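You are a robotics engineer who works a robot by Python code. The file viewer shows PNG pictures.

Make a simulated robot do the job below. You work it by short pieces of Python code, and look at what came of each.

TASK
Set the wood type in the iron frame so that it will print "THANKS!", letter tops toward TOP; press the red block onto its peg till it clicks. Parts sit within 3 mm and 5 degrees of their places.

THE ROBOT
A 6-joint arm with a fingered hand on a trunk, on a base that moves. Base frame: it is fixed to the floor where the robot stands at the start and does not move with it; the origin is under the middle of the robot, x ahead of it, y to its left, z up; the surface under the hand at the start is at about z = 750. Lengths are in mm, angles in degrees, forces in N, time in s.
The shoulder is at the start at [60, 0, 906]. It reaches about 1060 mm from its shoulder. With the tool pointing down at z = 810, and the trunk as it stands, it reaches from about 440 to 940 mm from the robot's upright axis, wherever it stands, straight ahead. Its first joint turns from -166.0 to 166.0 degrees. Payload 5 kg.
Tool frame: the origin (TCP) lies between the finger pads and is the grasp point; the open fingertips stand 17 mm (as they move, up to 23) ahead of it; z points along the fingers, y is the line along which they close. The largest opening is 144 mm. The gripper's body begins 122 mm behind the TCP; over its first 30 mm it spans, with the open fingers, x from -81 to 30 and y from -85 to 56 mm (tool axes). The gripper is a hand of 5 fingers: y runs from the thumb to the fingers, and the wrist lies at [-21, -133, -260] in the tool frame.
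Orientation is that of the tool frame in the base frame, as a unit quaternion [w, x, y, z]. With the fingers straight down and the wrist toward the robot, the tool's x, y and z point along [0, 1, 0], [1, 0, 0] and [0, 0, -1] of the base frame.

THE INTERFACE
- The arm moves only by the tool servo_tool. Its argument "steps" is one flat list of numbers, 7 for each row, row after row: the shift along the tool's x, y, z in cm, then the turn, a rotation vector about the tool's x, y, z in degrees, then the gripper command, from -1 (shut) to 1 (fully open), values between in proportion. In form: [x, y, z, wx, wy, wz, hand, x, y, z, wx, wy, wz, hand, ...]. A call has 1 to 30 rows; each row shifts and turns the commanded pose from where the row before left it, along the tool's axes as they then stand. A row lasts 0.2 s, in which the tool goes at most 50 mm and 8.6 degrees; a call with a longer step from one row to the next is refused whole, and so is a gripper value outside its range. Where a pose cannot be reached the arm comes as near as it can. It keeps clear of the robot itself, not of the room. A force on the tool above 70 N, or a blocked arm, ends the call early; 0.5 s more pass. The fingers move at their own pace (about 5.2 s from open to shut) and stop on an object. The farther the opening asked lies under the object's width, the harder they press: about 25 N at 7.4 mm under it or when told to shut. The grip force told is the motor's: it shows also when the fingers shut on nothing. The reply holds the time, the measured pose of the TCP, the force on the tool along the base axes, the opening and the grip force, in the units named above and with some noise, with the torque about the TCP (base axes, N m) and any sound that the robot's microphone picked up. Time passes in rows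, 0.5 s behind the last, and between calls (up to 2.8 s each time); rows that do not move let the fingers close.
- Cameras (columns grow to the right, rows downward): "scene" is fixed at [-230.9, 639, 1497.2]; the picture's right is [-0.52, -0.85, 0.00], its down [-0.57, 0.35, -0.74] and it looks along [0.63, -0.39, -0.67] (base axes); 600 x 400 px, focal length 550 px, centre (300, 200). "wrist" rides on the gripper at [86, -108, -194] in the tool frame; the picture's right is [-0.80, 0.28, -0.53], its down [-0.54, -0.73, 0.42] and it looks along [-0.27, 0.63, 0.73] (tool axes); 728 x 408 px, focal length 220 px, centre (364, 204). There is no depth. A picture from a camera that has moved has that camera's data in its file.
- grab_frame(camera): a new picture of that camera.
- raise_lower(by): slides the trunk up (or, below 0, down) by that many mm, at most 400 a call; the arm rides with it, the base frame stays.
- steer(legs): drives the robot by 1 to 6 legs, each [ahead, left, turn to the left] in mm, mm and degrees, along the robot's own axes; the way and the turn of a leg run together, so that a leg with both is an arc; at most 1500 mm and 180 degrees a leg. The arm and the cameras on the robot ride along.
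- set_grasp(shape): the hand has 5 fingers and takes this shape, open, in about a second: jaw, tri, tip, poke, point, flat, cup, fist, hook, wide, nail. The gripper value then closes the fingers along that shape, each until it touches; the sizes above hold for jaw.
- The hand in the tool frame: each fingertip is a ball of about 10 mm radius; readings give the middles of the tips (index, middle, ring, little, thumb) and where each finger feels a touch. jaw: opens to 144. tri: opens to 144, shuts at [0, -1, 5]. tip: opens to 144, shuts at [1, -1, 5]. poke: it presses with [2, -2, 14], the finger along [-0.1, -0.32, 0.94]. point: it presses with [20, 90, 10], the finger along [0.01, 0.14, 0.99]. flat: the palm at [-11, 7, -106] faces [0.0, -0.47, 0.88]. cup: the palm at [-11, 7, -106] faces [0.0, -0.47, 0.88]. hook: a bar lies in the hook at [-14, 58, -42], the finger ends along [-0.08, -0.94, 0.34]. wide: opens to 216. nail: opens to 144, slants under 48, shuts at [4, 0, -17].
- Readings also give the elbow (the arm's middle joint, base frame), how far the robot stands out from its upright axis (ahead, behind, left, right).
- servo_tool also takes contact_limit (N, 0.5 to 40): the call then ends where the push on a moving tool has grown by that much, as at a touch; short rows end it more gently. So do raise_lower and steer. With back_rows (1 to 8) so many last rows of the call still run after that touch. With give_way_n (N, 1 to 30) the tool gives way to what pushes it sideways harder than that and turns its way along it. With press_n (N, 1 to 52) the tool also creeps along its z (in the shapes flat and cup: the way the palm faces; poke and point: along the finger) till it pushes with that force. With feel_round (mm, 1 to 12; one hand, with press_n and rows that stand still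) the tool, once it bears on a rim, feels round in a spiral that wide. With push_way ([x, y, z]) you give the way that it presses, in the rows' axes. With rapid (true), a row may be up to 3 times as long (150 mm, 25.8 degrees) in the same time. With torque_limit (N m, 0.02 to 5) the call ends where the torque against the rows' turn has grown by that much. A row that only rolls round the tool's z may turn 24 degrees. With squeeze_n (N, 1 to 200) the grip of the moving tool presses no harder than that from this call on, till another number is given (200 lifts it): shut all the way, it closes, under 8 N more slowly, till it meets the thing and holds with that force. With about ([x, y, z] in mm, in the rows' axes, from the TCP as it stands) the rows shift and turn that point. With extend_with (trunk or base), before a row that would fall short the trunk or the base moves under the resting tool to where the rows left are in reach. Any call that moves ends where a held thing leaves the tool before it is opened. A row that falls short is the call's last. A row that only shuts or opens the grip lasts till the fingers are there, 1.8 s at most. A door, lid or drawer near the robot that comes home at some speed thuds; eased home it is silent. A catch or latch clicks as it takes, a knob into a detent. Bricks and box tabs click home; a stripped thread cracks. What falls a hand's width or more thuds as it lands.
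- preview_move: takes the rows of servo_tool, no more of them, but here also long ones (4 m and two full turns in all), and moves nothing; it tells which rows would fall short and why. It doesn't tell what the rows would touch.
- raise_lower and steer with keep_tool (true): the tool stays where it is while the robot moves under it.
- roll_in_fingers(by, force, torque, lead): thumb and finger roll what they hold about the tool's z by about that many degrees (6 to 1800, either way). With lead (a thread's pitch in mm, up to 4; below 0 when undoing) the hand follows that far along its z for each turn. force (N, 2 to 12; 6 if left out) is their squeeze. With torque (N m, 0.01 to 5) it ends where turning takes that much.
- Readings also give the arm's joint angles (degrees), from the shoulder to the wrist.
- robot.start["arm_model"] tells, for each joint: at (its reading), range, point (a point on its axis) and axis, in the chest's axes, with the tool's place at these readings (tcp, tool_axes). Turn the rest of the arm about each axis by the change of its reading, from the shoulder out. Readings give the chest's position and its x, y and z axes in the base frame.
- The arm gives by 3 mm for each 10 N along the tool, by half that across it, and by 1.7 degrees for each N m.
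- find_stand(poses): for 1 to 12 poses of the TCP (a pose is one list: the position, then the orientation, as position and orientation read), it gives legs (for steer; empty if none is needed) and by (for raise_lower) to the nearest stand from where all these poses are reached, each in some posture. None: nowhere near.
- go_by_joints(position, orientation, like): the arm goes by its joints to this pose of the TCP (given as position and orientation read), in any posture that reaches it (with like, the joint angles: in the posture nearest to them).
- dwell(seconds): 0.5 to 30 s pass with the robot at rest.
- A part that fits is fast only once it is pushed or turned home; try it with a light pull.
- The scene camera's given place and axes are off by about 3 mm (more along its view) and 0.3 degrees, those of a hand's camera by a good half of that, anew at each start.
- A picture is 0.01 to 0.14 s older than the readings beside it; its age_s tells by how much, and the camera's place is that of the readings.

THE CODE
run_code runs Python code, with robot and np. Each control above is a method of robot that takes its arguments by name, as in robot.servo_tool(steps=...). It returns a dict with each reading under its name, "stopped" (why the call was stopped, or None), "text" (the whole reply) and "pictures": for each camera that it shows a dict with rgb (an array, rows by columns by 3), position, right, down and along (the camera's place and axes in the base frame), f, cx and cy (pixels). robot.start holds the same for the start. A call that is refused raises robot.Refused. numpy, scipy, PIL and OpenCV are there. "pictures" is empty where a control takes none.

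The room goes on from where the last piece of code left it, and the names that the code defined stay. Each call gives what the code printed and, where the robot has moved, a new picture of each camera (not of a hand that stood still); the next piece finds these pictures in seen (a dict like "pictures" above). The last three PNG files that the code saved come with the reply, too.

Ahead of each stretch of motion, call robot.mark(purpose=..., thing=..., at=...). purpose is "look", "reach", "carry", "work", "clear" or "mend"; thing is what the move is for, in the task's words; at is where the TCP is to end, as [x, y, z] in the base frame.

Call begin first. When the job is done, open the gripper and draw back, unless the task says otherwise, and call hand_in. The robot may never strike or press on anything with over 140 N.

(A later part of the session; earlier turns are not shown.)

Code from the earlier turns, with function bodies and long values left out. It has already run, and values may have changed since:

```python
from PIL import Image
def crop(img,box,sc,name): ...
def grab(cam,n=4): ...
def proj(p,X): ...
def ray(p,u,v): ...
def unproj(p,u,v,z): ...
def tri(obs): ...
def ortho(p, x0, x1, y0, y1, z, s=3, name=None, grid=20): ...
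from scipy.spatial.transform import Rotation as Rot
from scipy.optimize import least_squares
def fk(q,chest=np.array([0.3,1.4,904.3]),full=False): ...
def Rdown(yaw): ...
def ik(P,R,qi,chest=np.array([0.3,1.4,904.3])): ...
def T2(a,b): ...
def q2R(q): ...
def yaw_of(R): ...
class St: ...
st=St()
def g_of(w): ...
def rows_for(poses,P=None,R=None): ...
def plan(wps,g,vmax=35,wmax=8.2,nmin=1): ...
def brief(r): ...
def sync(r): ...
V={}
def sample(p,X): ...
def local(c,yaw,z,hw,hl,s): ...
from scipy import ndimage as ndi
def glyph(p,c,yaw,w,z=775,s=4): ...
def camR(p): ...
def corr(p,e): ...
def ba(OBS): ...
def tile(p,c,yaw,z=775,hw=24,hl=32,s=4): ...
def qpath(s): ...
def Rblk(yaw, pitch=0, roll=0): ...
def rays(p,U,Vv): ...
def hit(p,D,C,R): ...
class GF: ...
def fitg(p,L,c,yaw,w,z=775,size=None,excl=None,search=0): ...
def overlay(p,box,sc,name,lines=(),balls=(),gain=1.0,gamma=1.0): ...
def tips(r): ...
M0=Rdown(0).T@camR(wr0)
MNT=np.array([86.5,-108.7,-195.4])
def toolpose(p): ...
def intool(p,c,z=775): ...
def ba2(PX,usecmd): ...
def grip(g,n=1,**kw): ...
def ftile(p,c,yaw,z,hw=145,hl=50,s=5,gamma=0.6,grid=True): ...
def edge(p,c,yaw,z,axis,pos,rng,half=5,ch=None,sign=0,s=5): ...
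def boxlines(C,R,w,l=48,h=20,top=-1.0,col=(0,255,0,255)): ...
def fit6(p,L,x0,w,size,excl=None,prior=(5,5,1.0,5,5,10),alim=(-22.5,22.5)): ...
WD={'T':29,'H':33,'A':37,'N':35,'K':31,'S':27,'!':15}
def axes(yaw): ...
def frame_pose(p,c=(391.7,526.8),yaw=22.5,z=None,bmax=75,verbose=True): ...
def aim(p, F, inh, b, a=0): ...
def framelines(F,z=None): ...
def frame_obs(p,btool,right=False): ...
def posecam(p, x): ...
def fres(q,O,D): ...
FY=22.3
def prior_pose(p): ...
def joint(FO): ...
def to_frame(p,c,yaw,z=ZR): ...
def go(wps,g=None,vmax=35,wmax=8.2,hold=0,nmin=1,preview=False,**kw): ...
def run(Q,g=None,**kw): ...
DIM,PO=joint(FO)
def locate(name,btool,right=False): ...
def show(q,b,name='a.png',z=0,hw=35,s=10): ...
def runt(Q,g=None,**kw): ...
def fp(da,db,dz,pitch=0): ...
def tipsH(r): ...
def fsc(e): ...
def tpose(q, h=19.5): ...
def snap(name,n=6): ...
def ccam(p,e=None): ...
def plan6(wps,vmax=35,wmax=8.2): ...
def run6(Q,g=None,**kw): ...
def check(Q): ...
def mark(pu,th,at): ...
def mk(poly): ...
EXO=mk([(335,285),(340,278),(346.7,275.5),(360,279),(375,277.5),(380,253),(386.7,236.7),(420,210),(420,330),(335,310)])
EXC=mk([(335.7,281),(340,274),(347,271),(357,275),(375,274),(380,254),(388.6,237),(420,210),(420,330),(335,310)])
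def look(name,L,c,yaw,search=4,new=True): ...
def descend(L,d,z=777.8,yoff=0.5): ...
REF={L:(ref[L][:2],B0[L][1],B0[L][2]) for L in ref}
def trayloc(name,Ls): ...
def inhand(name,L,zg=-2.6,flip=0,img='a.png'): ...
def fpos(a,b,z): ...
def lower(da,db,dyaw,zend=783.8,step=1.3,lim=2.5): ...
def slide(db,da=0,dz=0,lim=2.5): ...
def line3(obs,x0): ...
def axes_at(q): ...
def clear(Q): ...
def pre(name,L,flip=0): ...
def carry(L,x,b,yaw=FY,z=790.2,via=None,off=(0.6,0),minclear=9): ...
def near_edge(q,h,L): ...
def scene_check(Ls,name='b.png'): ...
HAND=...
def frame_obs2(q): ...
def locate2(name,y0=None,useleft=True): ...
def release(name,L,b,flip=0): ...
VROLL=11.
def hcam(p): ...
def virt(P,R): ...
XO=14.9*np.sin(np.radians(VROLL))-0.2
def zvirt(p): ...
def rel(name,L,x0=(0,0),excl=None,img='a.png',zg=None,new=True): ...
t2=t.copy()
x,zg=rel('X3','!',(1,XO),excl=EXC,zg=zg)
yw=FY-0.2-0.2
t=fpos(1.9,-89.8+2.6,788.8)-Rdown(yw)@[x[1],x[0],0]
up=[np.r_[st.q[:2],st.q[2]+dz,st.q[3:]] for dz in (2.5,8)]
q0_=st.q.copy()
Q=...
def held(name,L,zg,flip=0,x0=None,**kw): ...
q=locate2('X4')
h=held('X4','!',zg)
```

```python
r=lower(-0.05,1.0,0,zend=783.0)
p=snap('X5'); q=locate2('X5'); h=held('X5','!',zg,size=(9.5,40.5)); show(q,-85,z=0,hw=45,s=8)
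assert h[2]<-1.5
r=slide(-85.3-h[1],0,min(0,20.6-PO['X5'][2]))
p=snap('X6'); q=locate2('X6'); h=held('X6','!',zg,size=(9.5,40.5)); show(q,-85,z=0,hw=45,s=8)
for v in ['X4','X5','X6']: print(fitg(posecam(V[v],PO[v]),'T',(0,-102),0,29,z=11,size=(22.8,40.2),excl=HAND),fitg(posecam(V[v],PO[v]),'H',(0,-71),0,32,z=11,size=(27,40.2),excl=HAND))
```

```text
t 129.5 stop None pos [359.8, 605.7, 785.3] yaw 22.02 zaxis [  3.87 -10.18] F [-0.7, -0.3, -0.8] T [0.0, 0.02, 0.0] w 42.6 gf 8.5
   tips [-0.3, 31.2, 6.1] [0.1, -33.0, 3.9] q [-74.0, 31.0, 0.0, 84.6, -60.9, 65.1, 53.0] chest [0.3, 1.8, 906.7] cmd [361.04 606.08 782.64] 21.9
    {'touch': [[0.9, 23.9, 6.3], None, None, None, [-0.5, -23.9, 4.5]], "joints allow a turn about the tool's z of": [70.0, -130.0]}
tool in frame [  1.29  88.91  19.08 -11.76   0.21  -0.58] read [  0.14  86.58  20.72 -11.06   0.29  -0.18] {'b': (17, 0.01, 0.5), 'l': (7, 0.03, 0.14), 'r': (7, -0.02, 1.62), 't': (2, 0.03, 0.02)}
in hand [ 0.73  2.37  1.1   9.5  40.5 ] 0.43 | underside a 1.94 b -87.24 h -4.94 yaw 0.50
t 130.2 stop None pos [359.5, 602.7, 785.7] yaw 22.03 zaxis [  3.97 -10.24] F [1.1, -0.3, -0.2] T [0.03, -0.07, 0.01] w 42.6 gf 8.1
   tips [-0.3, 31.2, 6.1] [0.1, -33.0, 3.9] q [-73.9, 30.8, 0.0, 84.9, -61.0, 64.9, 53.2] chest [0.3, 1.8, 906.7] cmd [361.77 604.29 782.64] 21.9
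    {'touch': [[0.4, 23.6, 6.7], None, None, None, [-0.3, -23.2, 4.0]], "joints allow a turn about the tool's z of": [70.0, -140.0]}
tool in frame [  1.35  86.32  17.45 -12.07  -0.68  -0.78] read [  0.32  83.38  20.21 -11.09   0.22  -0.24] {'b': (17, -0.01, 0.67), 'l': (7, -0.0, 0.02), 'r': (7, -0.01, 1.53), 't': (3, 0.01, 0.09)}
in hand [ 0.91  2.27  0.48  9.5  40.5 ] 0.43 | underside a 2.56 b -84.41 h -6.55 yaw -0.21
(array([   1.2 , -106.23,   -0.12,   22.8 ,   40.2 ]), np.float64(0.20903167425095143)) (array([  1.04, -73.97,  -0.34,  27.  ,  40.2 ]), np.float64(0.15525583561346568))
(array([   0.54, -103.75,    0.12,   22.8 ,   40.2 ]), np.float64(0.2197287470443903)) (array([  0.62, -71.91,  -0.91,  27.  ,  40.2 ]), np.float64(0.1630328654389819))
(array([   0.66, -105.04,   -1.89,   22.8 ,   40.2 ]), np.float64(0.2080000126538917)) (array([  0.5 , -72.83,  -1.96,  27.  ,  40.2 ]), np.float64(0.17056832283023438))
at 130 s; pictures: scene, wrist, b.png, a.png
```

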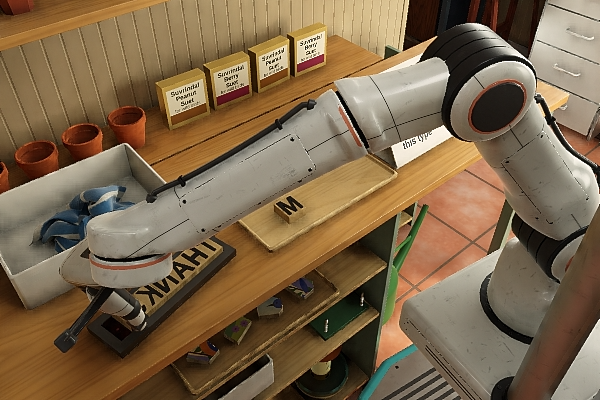

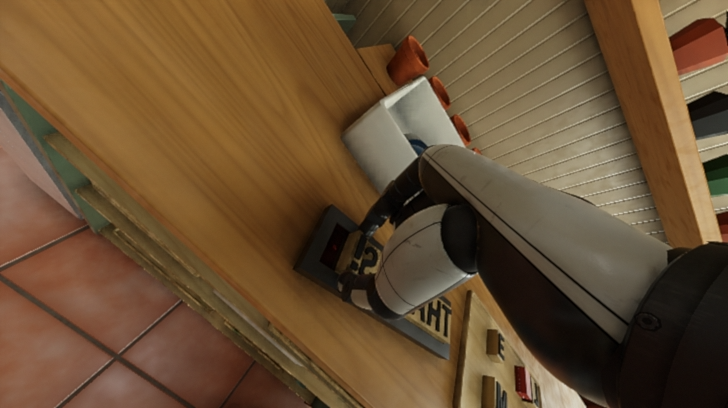

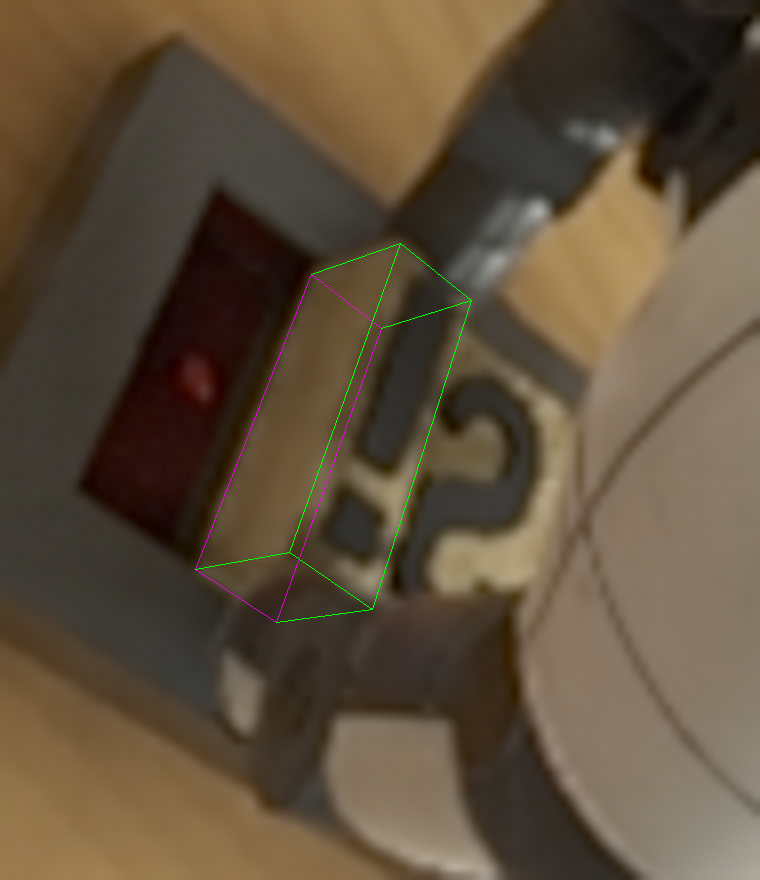

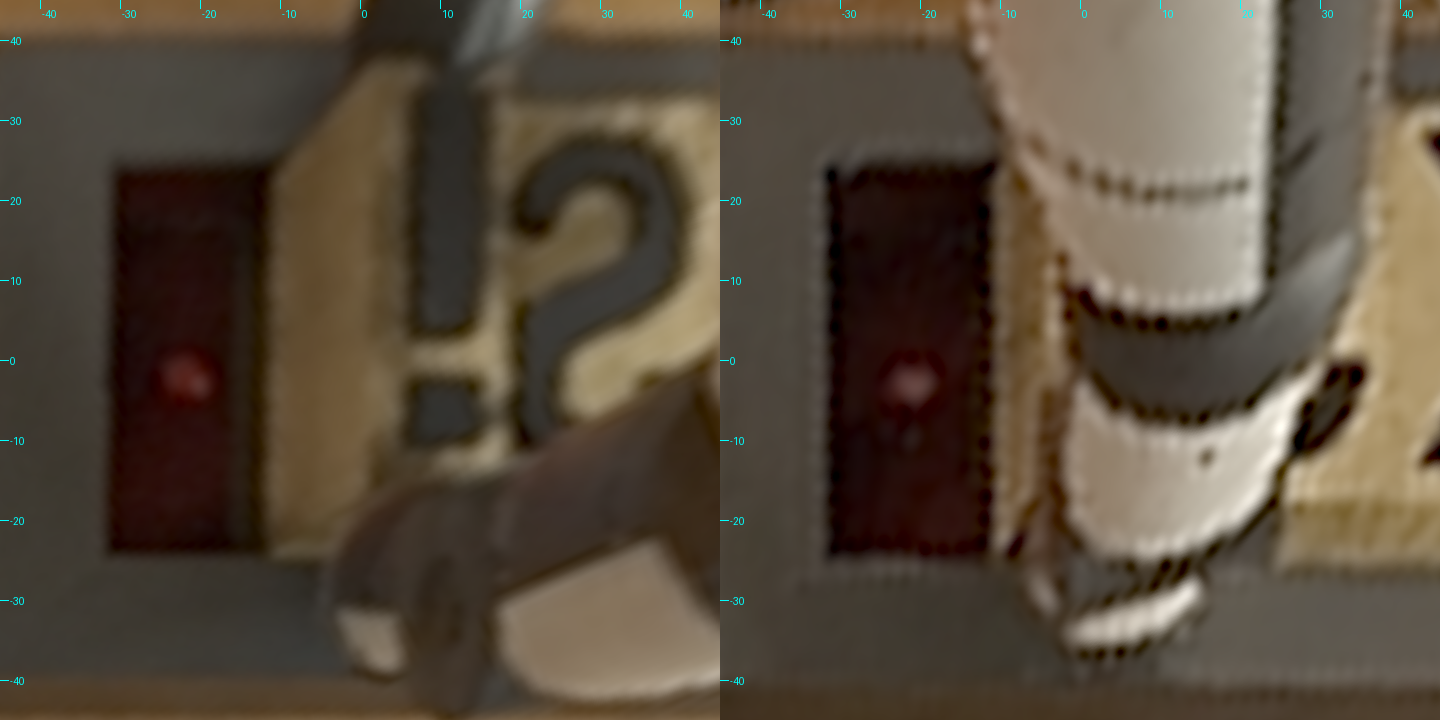

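```python
LM={}
for L,b,sz in [('T',102,(22.8,40.2)),('H',71,(27,40.2))]:
    xs=[fitg(posecam(V[v],PO[v]),L,(0,-b),0,WD[L]-1,z=11,size=sz,excl=HAND)[0] for v in ['S3','S4','S5','S6']]; print(L,np.array(xs)[:,:3].T); LM[L]=(np.mean(xs,0)[:2],sz)
def locate3(name):
    p=V[name];pr=prior_pose(p);y=pr[0]+[0,2.6,0.8,0.15,0,0.15];pr=y.copy()
    for it in range(3):
        q=posecam(p,y);O=[o for o in frame_obs2(q) if o[0]!='r']
        G=[(LM[L][0],proj(q,np.r_[fitg(q,L,LM[L][0],0,WD[L]-1,z=11,size=LM[L][1],excl=HAND,search=4 if it==0 else 0)[0][:2],11])) for L in LM]
        for a in (-20,-7,6): O.append(('il',proj(q,np.array([a+6.5,-edge(q,(0,0),0,0,'b',-116.8,(a,a+13),ch=[0,1,0],sign=-1,half=3),0]))))
        def f(y):
            q=posecam(p,y)
            return np.r_[fres(q,[o for o in O if o[0] in 'tb'],DIM),0.3*fres(q,[o for o in O if o[0]=='l'],DIM),[(unproj(q,*uv,0)[1]-116.8)/0.2*USEIL for k,uv in O if k=='il'],np.ravel([(unproj(q,*uv,11)[:2]-c)/0.3 for c,uv in G]),(y-pr)/[3,3,1.2,.25,.25,.5]]
        s=least_squares(f,y,loss='soft_l1');y=s.x
    PO[name]=y;print(name,'tool in frame',y,'read',prior_pose(p)[0],'rms %.2f'%np.std(s.fun));return posecam(p,y)
USEIL=1
for v in ['N3','K3','S3','S5']:
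    q=posecam(V[v],PO[v]); print(v,'inner left',edge(q,(0,0),0,0,'b',-116.8,(-20,20),ch=[0,1,0],sign=-1,half=3),'patch right',edge(q,(0,0),0,-10,'b',-95,(-15,20),ch=[1,-1,0],sign=-1,half=3))
for v in ['T3','T4','H3','A3']:
    q=posecam(V[v],PO[v]); print(v,'patch',edge(q,(0,0),0,-10,'b',-115,(-15,20),ch=[1,-1,0],sign=1,half=3),edge(q,(0,0),0,-10,'b',-95,(-15,20),ch=[1,-1,0],sign=-1,half=3),edge(q,(0,0),0,-10,'a',24,(-112,-98),ch=[1,-1,0],sign=-1,half=3))
for v in ['X4','X5','X6']:
    q=locate3(v); h=held(v,'!',zg,size=(9.5,40.5)); near_edge(q,h,'!')
Image.fromarray(np.hstack([ftile(posecam(V[v],PO[v]),(0,105),0,-10,hw=16,hl=32,s=8,gamma=0.55) for v in ['T9','T4','H3','A3','N3','K3']])).save('c.png')
show(q,-85,z=h[2],hw=45,s=8)
```

```text
T [[   0.43    0.28    0.45    0.37]
 [-101.9  -101.08 -101.55 -101.51]
 [  -0.21   -0.85   -0.31   -0.23]]
H [[  0.34   0.45   0.5    0.46]
 [-70.23 -69.88 -70.06 -70.1 ]
 [  0.21   0.41   0.32   0.08]]
N3 inner left -116.84542322865315 patch right -95.0070000178705
K3 inner left -117.46162591912166 patch right -95.0098555294097
S3 inner left -116.85158464275555 patch right -95.52120473891793
S5 inner left -117.26043900642466 patch right -95.49419642503348
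T3 patch -114.78567032160758 -94.66774827672504 22.796262017222492
T4 patch -114.71845883466386 -94.58770800886512 22.692005279792788
H3 patch -114.77314191116803 -94.56758251398357 22.7559964189598
A3 patch -114.9430208655795 -94.84930363769332 22.724252538374486
X4 tool in frame [ -0.65  91.05  26.8  -10.92   0.29   0.08] read [ -0.38  86.72  27.16 -11.08   0.28  -0.16] rms 0.47
in hand [ 0.72  2.42  0.27  9.5  40.5 ] 0.38 | underside a -0.05 b -89.78 h 2.75 yaw 0.33
near edge -> a 0.12 ; left edge -97.72 yaw 0.84
X5 tool in frame [  1.24  88.75  19.4  -11.23   0.55  -0.37] read [  0.14  86.58  20.72 -11.06   0.29  -0.18] rms 2.82
in hand [ 0.73  2.37  1.1   9.5  40.5 ] 0.43 | underside a 1.75 b -87.30 h -4.64 yaw 0.67
near edge -> a 2.27 ; left edge -95.11 yaw -0.03
X6 tool in frame [  1.04  87.45  18.88 -11.21   0.51  -0.38] read [  0.32  83.38  20.21 -11.09   0.22  -0.24] rms 3.72
in hand [ 0.91  2.27  0.48  9.5  40.5 ] 0.43 | underside a 1.74 b -85.90 h -5.16 yaw 0.06
near edge -> a 1.37 ; left edge -93.90 yaw 0.05
at 130 s; pictures: b.png, c.png, a.png
```

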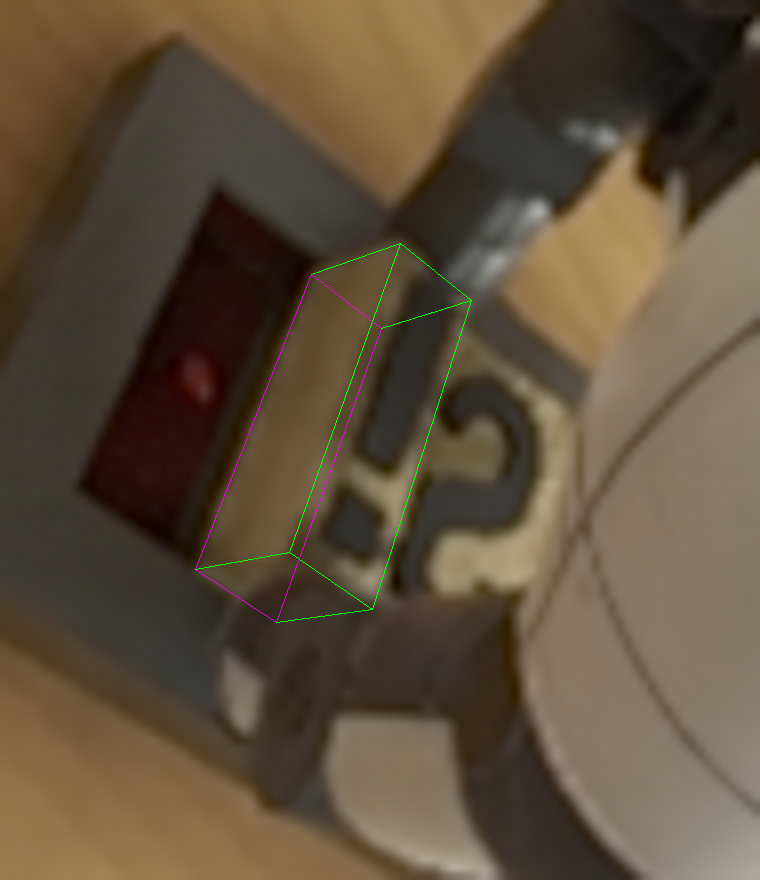

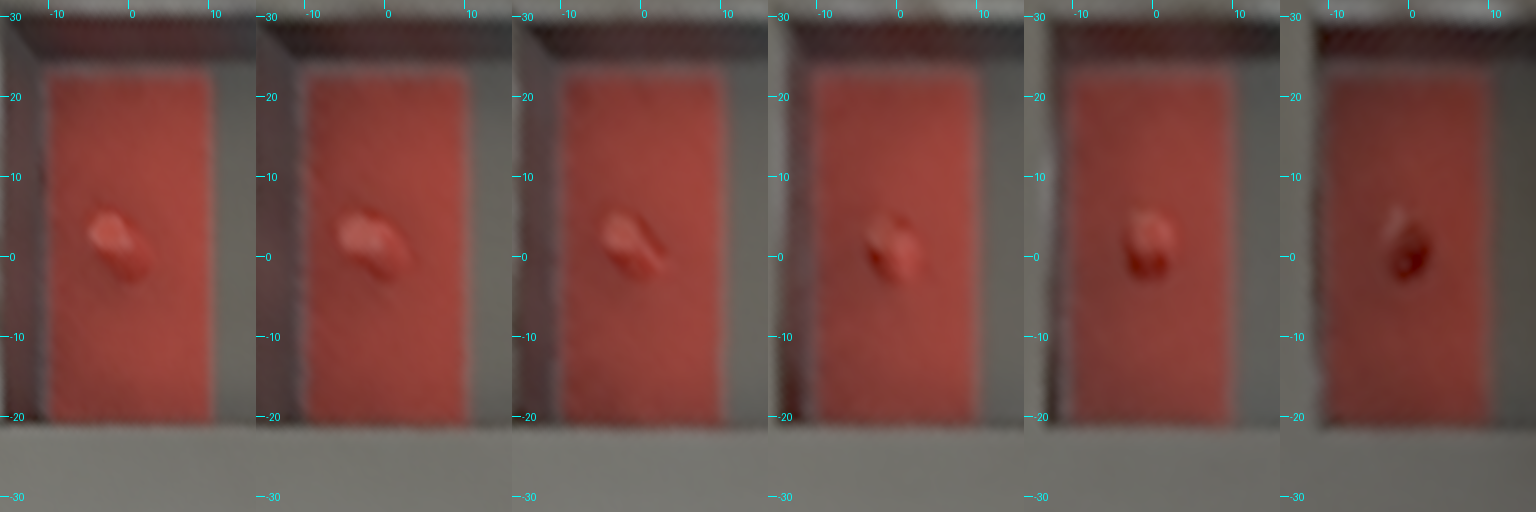

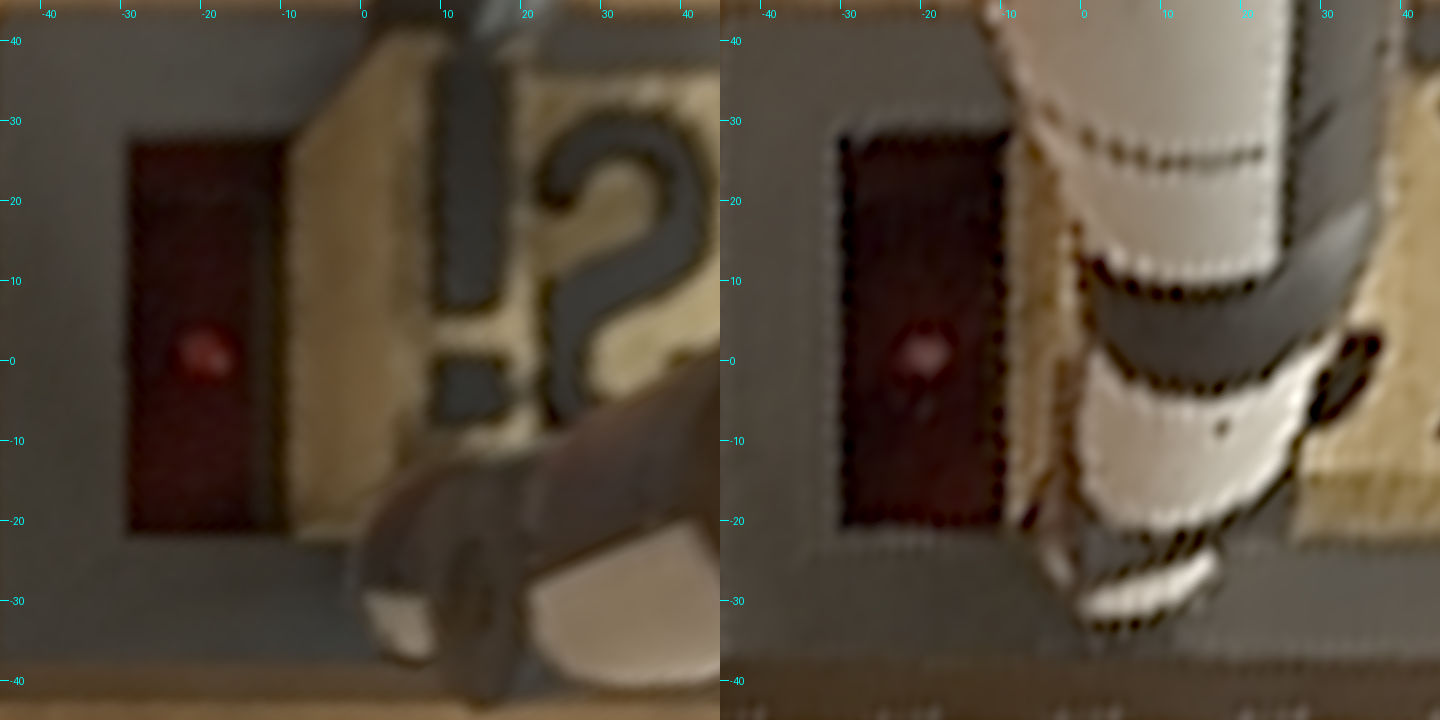

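```python
r=slide(0.8,0,0,lim=2)
mark("clear","wood type !",st.P); r=grip(g_of(54))
p=snap('X7'); q=locate3('X7'); print(fitg(q,'!',(0,86),0,15,z=11,search=2,excl=EXO),fitg(q,'S',(0,64),0,27,z=11,search=2,excl=EXO)); show(q,-85,z=10,hw=45,s=8)
# the red block in the tray
def redfit(p,c,yaw,z):
    c=np.array(c,float)
    for it in range(3):
        ch=[1,-1.25,0.0]
        t=edge(p,c,yaw,z,'a',24,(-7,7),ch=ch,sign=-1,half=4);b=edge(p,c,yaw,z,'a',-24,(-7,7),ch=ch,sign=1,half=4)
        l=[edge(p,c,yaw,z,'b',-10,(a,a+15),ch=ch,sign=1,half=4) for a in (-21,6)];r_=[edge(p,c,yaw,z,'b',10,(a,a+15),ch=ch,sign=-1,half=4) for a in (-21,6)]
        u,rt=axes(yaw);c=c+((t+b)/2*u+np.mean(l+r_)*rt)[:2];yaw+=np.degrees((l[0]-l[1]+r_[0]-r_[1])/54)
    return np.r_[c,yaw,t-b,np.mean(r_)-np.mean(l)]
for v in ['start','a1','a2','T0','T1','K0','K1']:
    xl=fitg(V[v],'L',*REF['L'])[0]; rr=redfit(V[v],(549,146)+xl[:2]-REF['L'][0],10,774); print(v,rr,rr[:2]-(xl[:2]-REF['L'][0]))
Image.fromarray(np.hstack([ftile(V[v],(549,146),10,774,hw=30,hl=42,s=5,gamma=0.6) for v in ['start','a1','K0','H0','K1']])).save('b.png')
```

```text
t 130.8 stop None pos [360.6, 603.3, 785.3] yaw 22.08 zaxis [  3.81 -10.26] F [0.2, -0.6, -0.6] T [0.0, 0.01, -0.01] w 42.1 gf 7.6
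   tips [-0.3, 31.2, 6.1] [0.1, -33.0, 3.9] q [-73.9, 30.8, 0.0, 85.0, -60.9, 64.9, 53.2] chest [0.3, 1.8, 906.7] cmd [362.08 603.55 782.64] 21.9
    {'touch': [[0.6, 24.5, 5.9], None, None, None, [-0.3, -23.8, 4.1]], "joints allow a turn about the tool's z of": [70.0, -140.0]}
t 132.3 stop None pos [360.6, 603.4, 785.5] yaw 22.17 zaxis [  3.82 -10.27] F [0.3, -0.5, -0.4] T [0.03, 0.01, -0.02] w 53.4 gf 0.1
   tips [0.0, 36.6, 5.6] [0.0, -38.1, 4.2] q [-73.9, 30.8, 0.0, 84.9, -60.9, 64.9, 53.1] chest [0.3, 1.8, 906.7] cmd [362.08 603.55 782.64] 21.9
    {'mean force': [0.01, 0.07, -0.31], "joints allow a turn about the tool's z of": [70.0, -140.0]}
X7 tool in frame [  0.04  87.39  20.54 -10.91   0.3   -0.07] read [ -1.25  83.43  20.74 -11.07   0.29  -0.28] rms 2.52
(array([ 0.56, 86.57,  0.64, 10.08, 40.59]), np.float64(0.27067323897937356)) (array([ 0.45, 64.56,  1.91, 22.1 , 39.74]), np.float64(0.22851716639938283))
start [546.61 144.     9.48  51.56  21.62] [546.78 144.31]
a1 [549.29 143.86   9.25  47.84  22.04] [549.67 145.01]
a2 [550.35 146.53   9.56  48.61  22.37] [549.64 145.36]
T0 [550.66 145.72   8.91  48.75  21.85] [549.89 145.27]
T1 [548.67 144.91   9.79  48.76  22.35] [549.61 145.1 ]
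K0 [550.09 141.78   9.92  48.58  22.55] [549.98 142.  ]
K1 [550.05 142.15   9.54  48.71  22.35] [550.2  142.22]
at 132 s; pictures: scene, wrist, a.png, b.png
```

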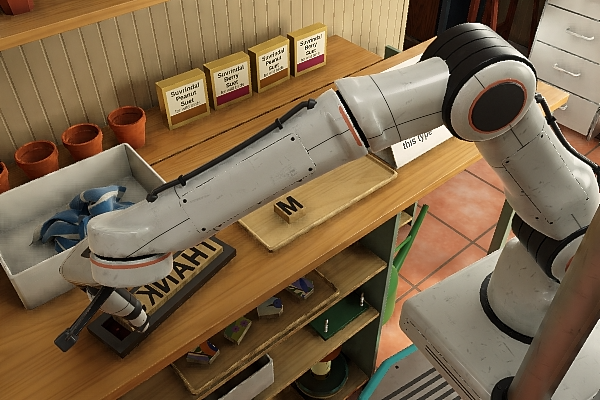

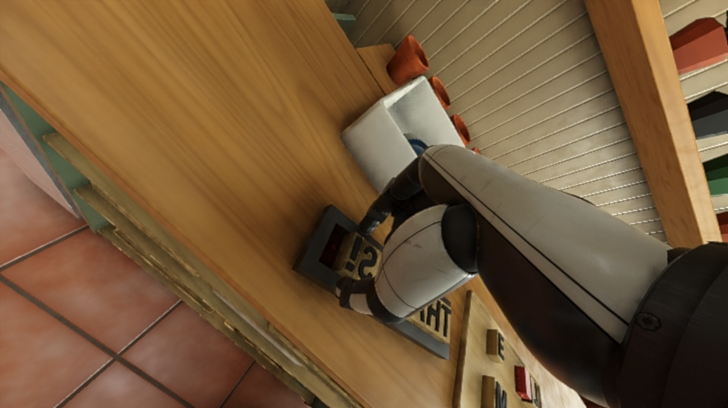

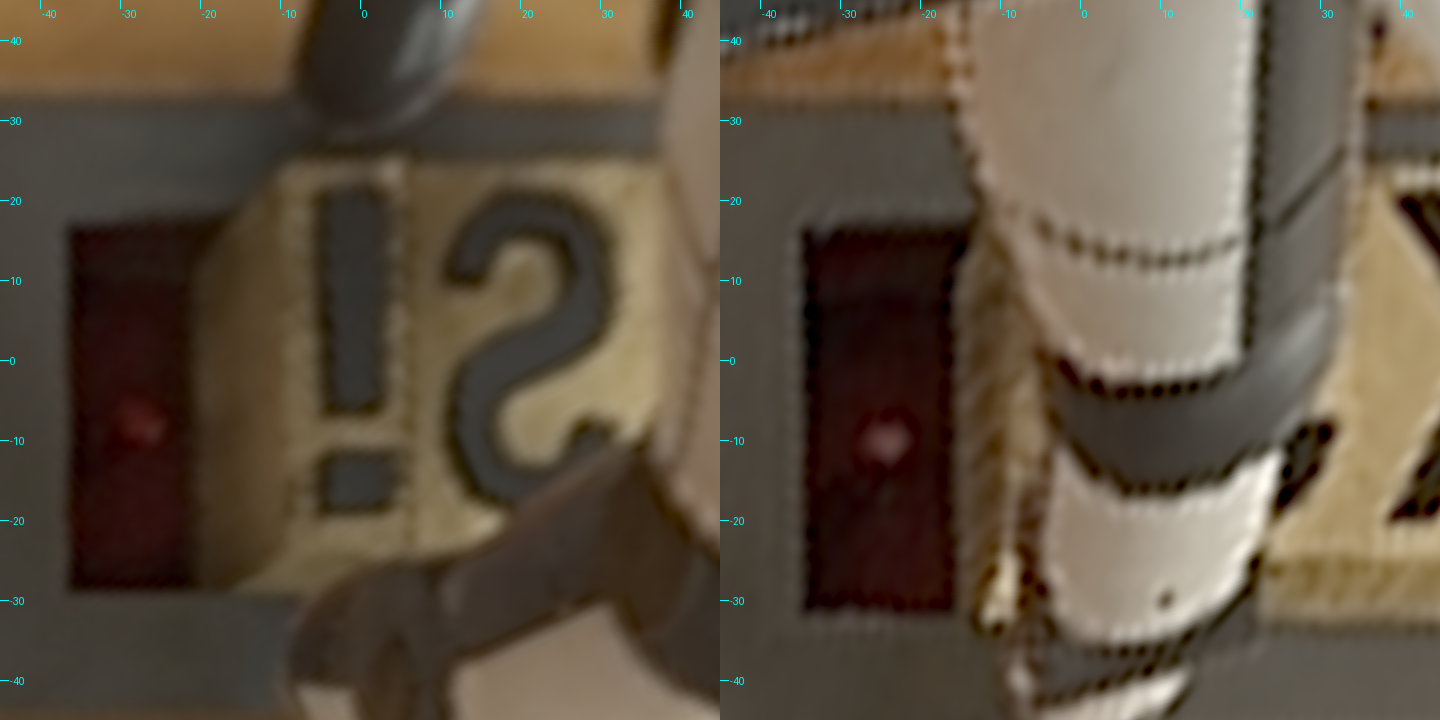

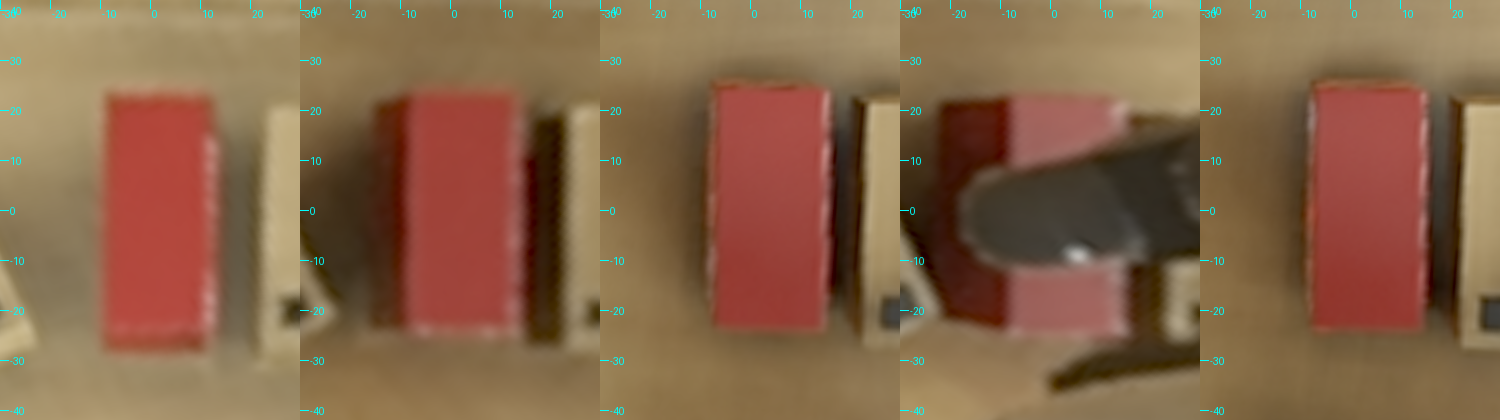

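```python
Q=plan6([(st.q[0],st.q[1],808,st.yaw,0,10),(450,380,830,15,0,4),(550.5,144,816,9.7,0,0),(550.5,142,799.5,9.7,0,0)],vmax=42)
assert check(Q) and clear(Q)>10
mark("reach","red block",(550,142,777.5))
r=run6(Q,g_of(57)); VROLL=0.;XO=-0.3; WD['R']=22
p=snap('R0'); zs=zvirt(p); print(zs)
scene_check([('T',102),('H',71),('A',35.5),('N',-1),('K',-35),('S',-64),('!',-86)])
Image.fromarray(ftile(hcam(p),(0,0),0,774.3-np.mean(zs[:2]),hw=40,hl=45,s=9)).save('a.png')
```

```text
16 every row is in reach
{'card': (67, 'row', 15, 'part', 15), 'box': (20, 'row', 6, 'part', 1), 'shelf': (237, 'row', 13, 'part', 13)}
t 136.0 stop None pos [549.5, 139.8, 800.7] yaw 10.23 zaxis [0. 0.] F [-0.6, 0.1, 0.0] T [0.01, -0.01, -0.05] w 55.6 gf 0.0
   tips [-0.5, 38.0, 5.8] [-0.4, -39.5, 4.4] q [-14.8, -4.1, 0.0, 128.6, -14.1, 21.8, 6.4] chest [1.2, 0.6, 905.5] cmd [550.5 142.  799.5] 9.7
    {"joints allow a turn about the tool's z of": [0.0, 0.0]}
[np.float64(800.1727335758292), np.float64(800.7), np.float64(799.5)]
T a 0.25 b 102.25 yaw 0.03 [22.23 40.1 ] 0.26
H a 0.14 b 70.98 yaw 0.02 [28.01 40.71] 0.23
A a -0.30 b 35.62 yaw -0.54 [30.76 40.13] 0.29
N a -0.07 b -0.79 yaw -0.30 [29.86 41.01] 0.32
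K a -0.07 b -34.51 yaw 0.45 [24.83 40.54] 0.33
S a 0.14 b -64.07 yaw -0.24 [20.41 40.09] 0.28
! a 0.39 b -86.07 yaw 0.61 [ 8.3  40.55] 0.21
at 136 s; pictures: scene, wrist, b.png, a.png
```

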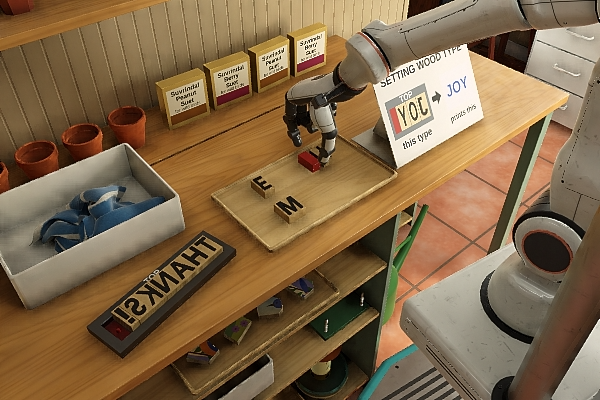

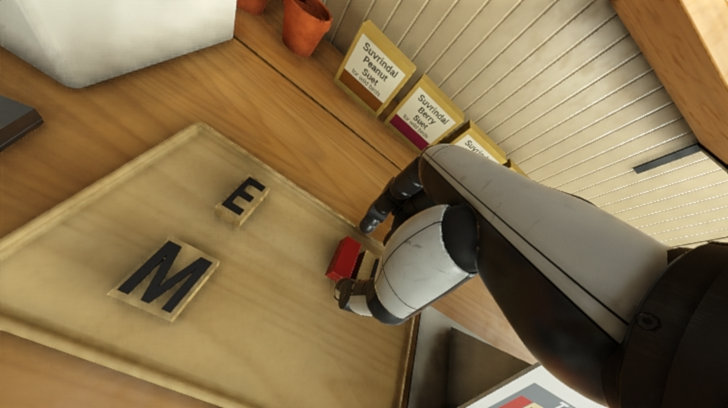

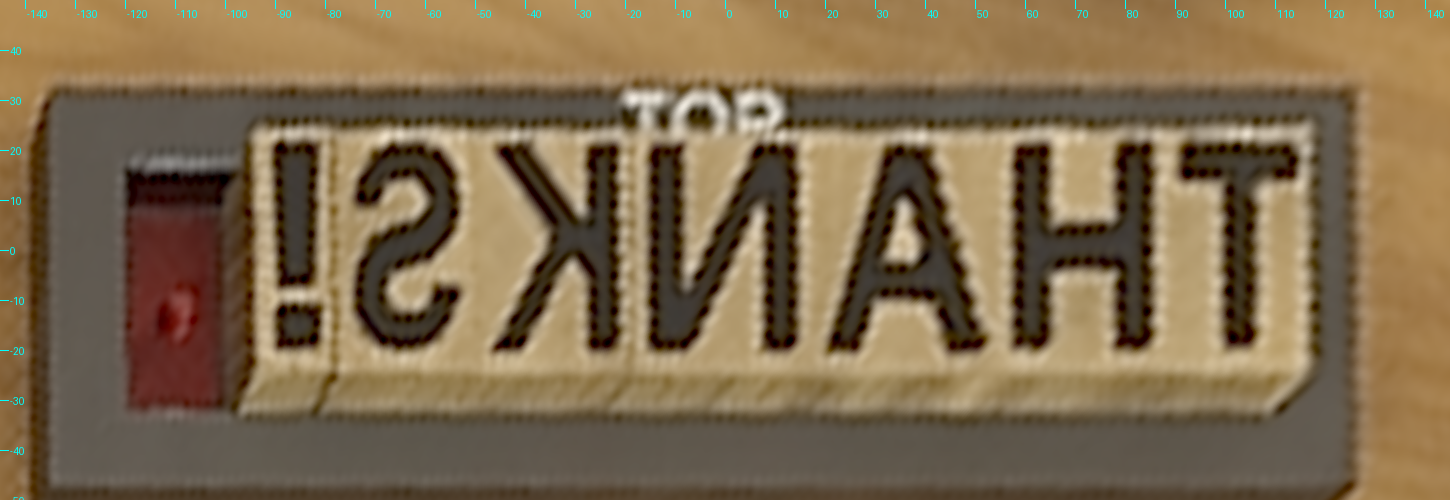

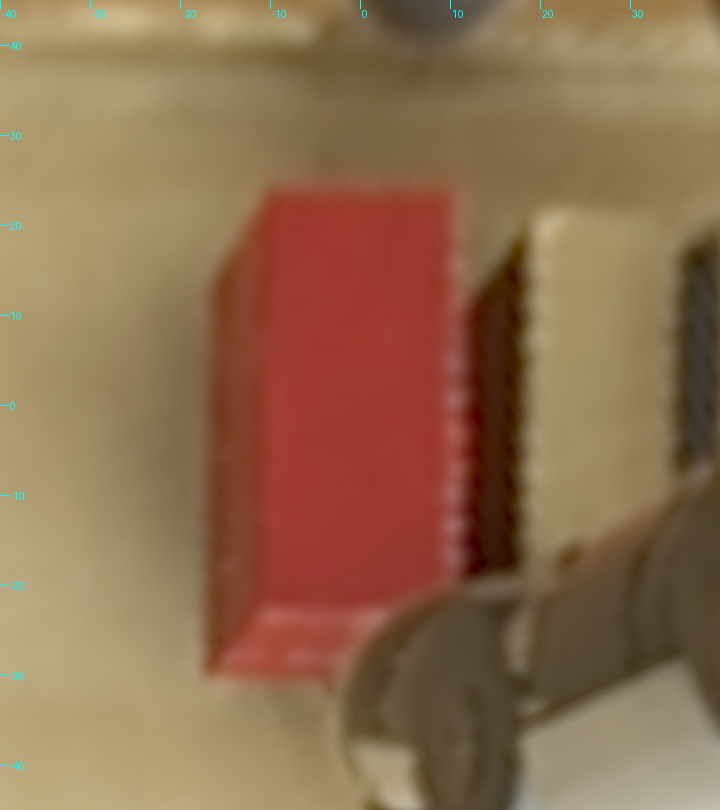

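```python
t=st.q[:3]+Rdown(st.yaw)@[0,0,0]; yw=st.yaw-0.6
Q=plan6([(t[0],t[1],790,yw),(t[0],t[1],776.4,yw)],vmax=8); assert check(Q) and clear(Q)>10
r=run6(Q)
def redhand(name,zt,img='a.png',new=True):
    p=snap(name) if new else V[name]; hc=hcam(p); ch=[1,-1.5,0]; c=np.zeros(2);yaw=0
    for it in range(2):
        t=edge(hc,c,yaw,zt,'a',24,(-8,8),ch=ch,sign=-1,half=4); b=edge(hc,c,yaw,zt-20,'a',-24,(-10,-5),ch=ch,sign=1,half=4)
        l=[edge(hc,c,yaw,zt-20,'b',-11,(a,a+14),ch=ch,sign=1,half=4) for a in (-20,7)];r_=[edge(hc,c,yaw,zt,'b',11,(a,a+14),ch=ch,sign=-1,half=4) for a in (-17,8)]
        u,rt=axes(yaw);c=c+(((t-24)+(b+24))/2*u+np.mean(l+r_)*rt)[:2];yaw+=np.degrees((l[0]-l[1])/27+(r_[0]-r_[1])/25)/2
    print('red in hand',c,'yaw %.2f'%yaw,'len %.2f wid %.2f'%(t-b,np.mean(r_)-np.mean(l)),'edge yaws %.2f %.2f'%(np.degrees((l[0]-l[1])/27),np.degrees((r_[0]-r_[1])/25)))
    overlay(hc,(310,200,405,310),8,img,lines=boxlines(np.r_[c,zt],Rblk(yaw),22,top=0),gamma=0.6); return np.r_[c,yaw]
p=snap('R1'); zs=zvirt(p); print(zs); zt=774.2-np.mean([zs[0],zs[1],zs[2]+1])
x=redhand('R1',zt,new=False)
```

```text
4 every row is in reach
{'card': (65, 'row', 3, 'part', 16), 'box': (250, 'row', 3, 'part', 19), 'shelf': (253, 'row', 0, 'part', 13)}
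t 137.1 stop None pos [548.9, 141.2, 780.4] yaw 9.33 zaxis [-0.16 -0.01] F [-0.7, 0.2, -0.1] T [-0.04, 0.01, 0.02] w 55.6 gf 0.0
   tips [-0.5, 38.0, 5.8] [-0.4, -39.5, 4.4] q [-15.2, -2.0, 0.0, 129.8, -17.7, 18.3, 12.7] chest [1.3, 0.6, 905.5] cmd [550.5 142.  776.4] 9.1
    {"joints allow a turn about the tool's z of": [0.0, 0.0]}
[np.float64(777.1676869991813), np.float64(780.4), np.float64(776.4)]
red in hand [-0.28 -0.  ] yaw -0.73 len 47.68 wid 20.76 edge yaws 0.53 -0.47
at 137 s; pictures: scene, wrist, a.png
```

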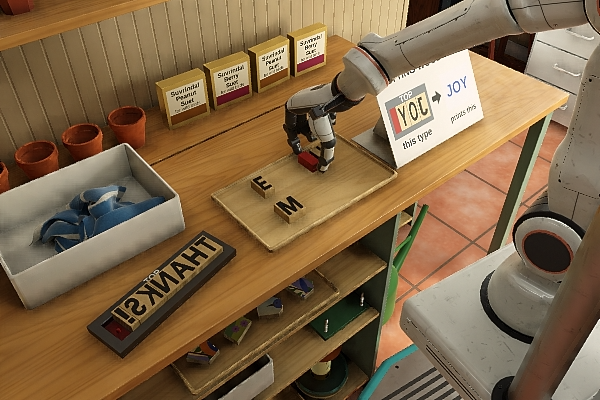

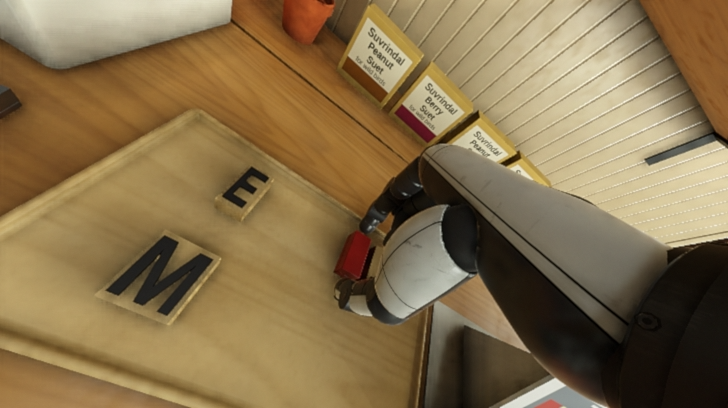

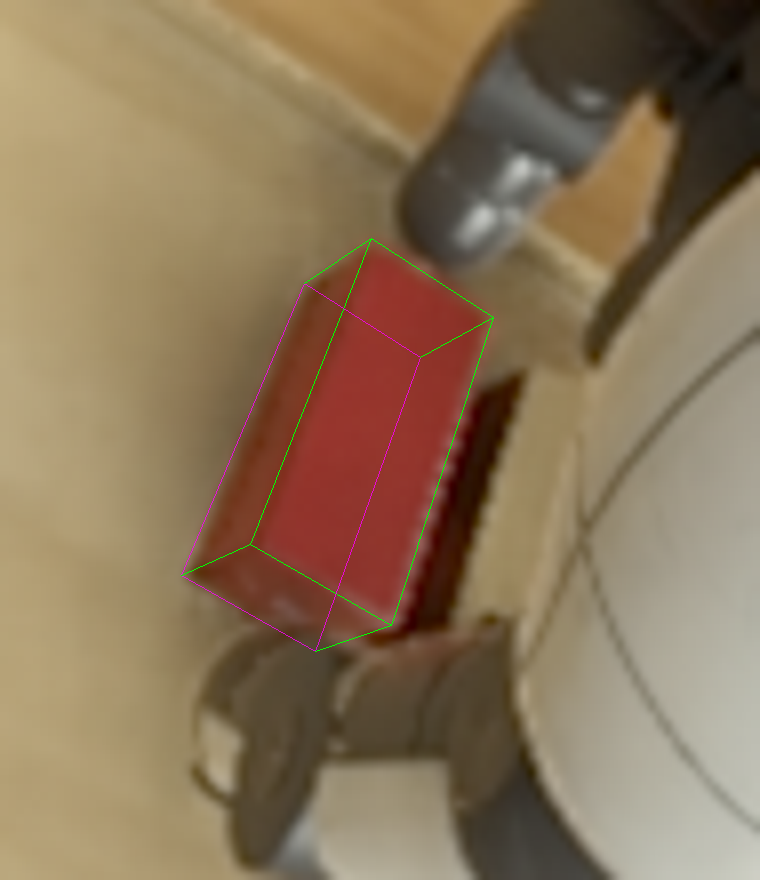

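```python
h0,h1=hcam(V['R0']),hcam(V['R1'])
# align the tray floor between the two pictures: shift, drop and small turns
def patch(p,y):
    R=Rot.from_rotvec(np.radians(y[3:])).as_matrix()@Rdown(0);q=dict(p);q['position']=y[:3]+R@MNT;q['right'],q['down'],q['along']=(R@M0).T;return q
Xs=[local((-1,125),0,775,16,26,1.5)[0],local((-88,128),0,775,24,26,1.5)[0],local((3,0),0,774.2,13,24,1.5)[0],local((52,130),0,761,100,6,1.5)[0],local((-40,215),0,761,8,80,1.5)[0],local((-140,40),0,761,120,8,1.5)[0],local((-110,-120),0,761,8,25,1.5)[0]]
def sm(q,X):
    uv=proj(q,X)-0.5; im=ndi.gaussian_filter(np.asarray(q['rgb'])[...,1],0.8) if 'gs' not in q else q['gs']; t=ndi.map_coordinates(im,[uv[...,1],uv[...,0]],order=1); return ((t-t.mean())/t.std()).ravel()
for v in ('R0','R1'): V[v]['gs']=ndi.gaussian_filter(V[v]['rgb'][...,1],0.8)
A0=[sm(patch(V['R0'],np.array([0,0,800.4,0,0,0.])),X) for X in Xs]
s=least_squares(lambda y:np.r_[np.concatenate([sm(patch(V['R1'],y+[-10,-10,768,-10,-10,-10.8]),X)-a for X,a in zip(Xs,A0)]),(y[3:5]-10)/0.2],np.full(6,10.),diff_step=2e-3,loss='soft_l1',f_scale=0.3)
print(s.x+[-10,-10,768,-10,-10,-10.8],np.std(s.fun))
for v,z in [('R0',800.4),('R1',778.3)]:
    e=fitg(hcam(V[v]),'E',(-1,125),180,25,z=775-z,search=4)[0]; print(v,e)
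print(fk(np.array(V['R0']['r']['joint angles']))[0],fk(np.array(V['R1']['r']['joint angles']))[0],fk(np.array(V['N1']['r']['joint angles']))[0])
```

```text
[  0.03   0.15 778.98   0.11   0.27  -0.93] 0.5225348938083021
R0 [  1.66 127.06 177.84  18.63  40.58]
R1 [ -0.8  126.51 179.05  18.55  40.48]
[548.83 141.08 799.98] [549.56 141.74 778.74] [488.68 318.07 778.36]
at 137 s; pictures: none, as the robot has not moved
```

```python
t=st.q.copy(); t[2]-=1.1
r=run6([t,t,t],[st.g,-1,-1],squeeze_n=8)
p=snap('R2'); zs=zvirt(p); zf=fk(np.array(r['joint angles']))[0][2]; print(zs,zf)
p['gs']=ndi.gaussian_filter(p['rgb'][...,1],0.8)
s=least_squares(lambda y:np.r_[np.concatenate([sm(patch(p,y+[-10,-10,768,-10,-10,-10.8]),X)-a for i,(X,a) in enumerate(zip(Xs,A0)) if i!=2]),(y[3:5]-10)/0.2],np.full(6,10.),diff_step=2e-3,loss='soft_l1',f_scale=0.3)
print(s.x+[-10,-10,768,-10,-10,-10.8])
zt=774.2-np.mean([zs[0],zs[1],zf,s.x[2]+768]); print(zt)
x=redhand('R2',zt,new=False)
```

```text
t 138.8 stop None pos [551.1, 140.9, 777.3] yaw 9.33 zaxis [-0.09  0.07] F [-0.8, 0.6, -0.3] T [-0.02, 0.0, 0.01] w 42.7 gf 7.7
   tips [-0.3, 29.7, 5.1] [0.0, -33.5, 4.0] q [-15.2, -1.8, 0.0, 129.9, -17.9, 18.0, 13.1] chest [1.3, 0.6, 905.5] cmd [550.5 142.  775.3] 9.1
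    {'mean force': [-0.28, -0.35, 0.2], 'touch': [[-0.2, 23.1, 5.8], None, None, None, [0.0, -24.6, 4.0]], "joints allow a turn about the tool's z of": [0.0, 0.0]}
[np.float64(775.9298003925426), np.float64(777.3), np.float64(775.3)] 776.7582425501051
[  0.1    0.25 777.5   -0.01   0.12  -0.98]
-2.672960849033643
red in hand [-0.93 -0.3 ] yaw -0.42 len 47.79 wid 20.86 edge yaws 0.52 -0.45
at 139 s; pictures: scene, wrist, a.png
```

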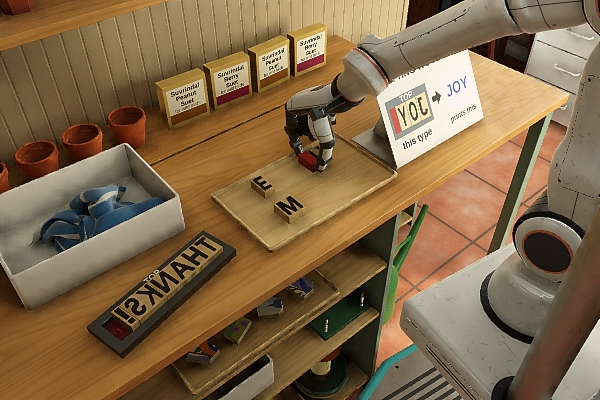

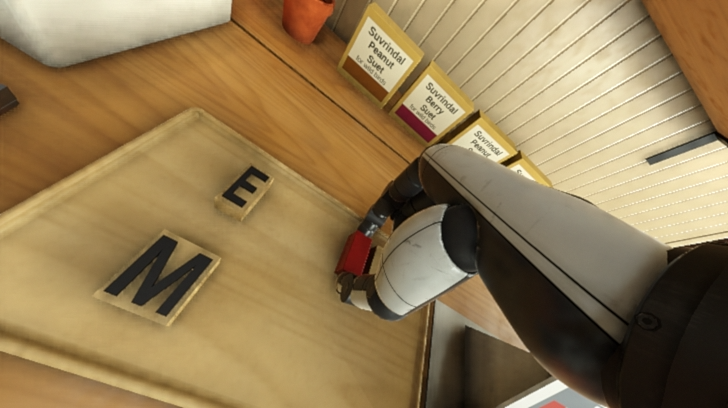

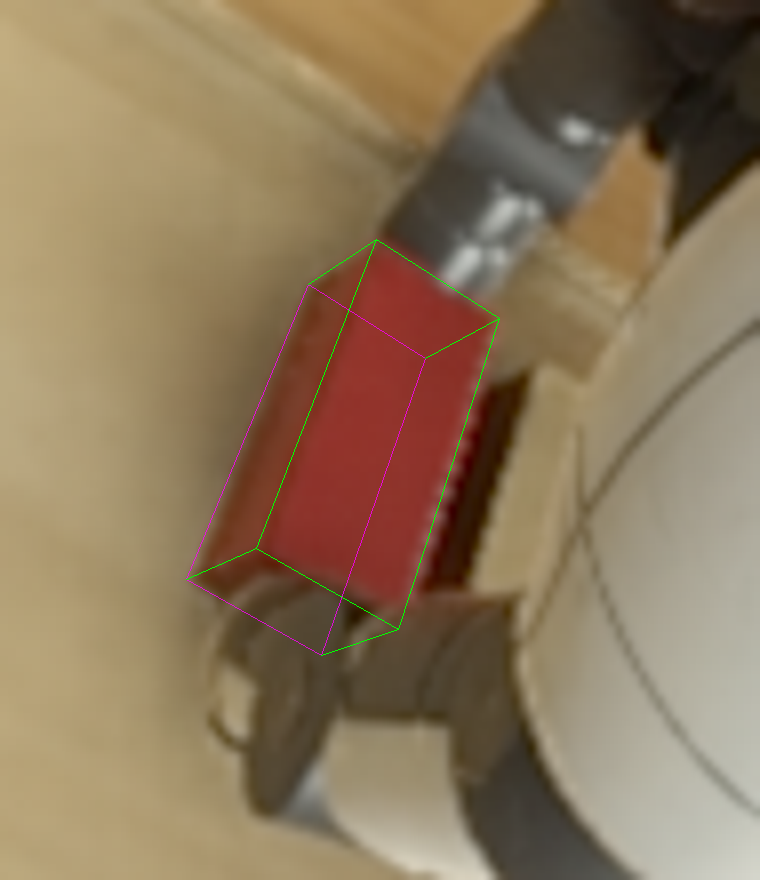

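```python
zt=-2.9
r=carry('R',np.array([x[0],x[1],-0.3]),-108.5,off=(1.7,2.8),z=788.4,via=[(450,390,832,15)])
p=snap('R3'); x=redhand('R3',zt,img='b.png',new=False)
q=locate2('R3'); q=locate3('R3')
def redpose(name,x):
    y=PO[name];R=Rot.from_rotvec(np.radians(y[3:])).as_matrix();c=y[:3]+R@[x[0],x[1],zt-20];u=R@axes(x[2])[0]
    h=np.array([c[0],-c[1],c[2],np.degrees(np.arctan2(u[1],u[0]))]);print('underside a b h yaw',h);return h
h=redpose('R3',x); show(q,-100,z=h[2],hw=45,s=8)
```

```text
27 every row is in reach
{'card': (65, 'row', 0, 'part', 16), 'box': (18, 'row', 14, 'part', 1), 'shelf': (243, 'row', 4, 'part', 13)}
t 144.7 stop None pos [352.5, 621.9, 791.6] yaw 22.59 zaxis [-0.06  0.32] F [0.2, 0.3, -0.4] T [-0.03, 0.01, -0.01] w 42.7 gf 8.0
   tips [-0.3, 29.7, 5.1] [0.0, -33.5, 4.0] q [-72.0, 26.6, 0.0, 90.5, -54.2, 51.7, 60.9] chest [1.0, 1.2, 905.4] cmd [355.51 623.87 788.4 ] 22.3
    {'touch': [[-0.2, 23.3, 6.2], None, None, None, [-0.4, -25.1, 4.3]], "joints allow a turn about the tool's z of": [80.0, -30.0]}
red in hand [-1.33 -0.74] yaw 0.17 len 49.55 wid 22.72 edge yaws -0.57 0.24
tool in frame [  0.25 107.38  27.35   0.56  -0.8    0.37] read [ -0.12 105.5   27.61   0.17   0.07   0.3 ] {'b': (18, 0.06, 0.32), 'l': (4, -0.44, 1.22), 'r': (7, 0.08, 0.55), 't': (4, -0.08, 0.12)}
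R3 tool in frame [  0.01 105.35  27.57   1.01  -1.62   0.51] read [ -0.12 105.5   27.61   0.17   0.07   0.3 ] rms 2.78
underside a b h yaw [  -0.67 -105.      4.63    0.67]
at 145 s; pictures: scene, wrist, b.png, a.png
```

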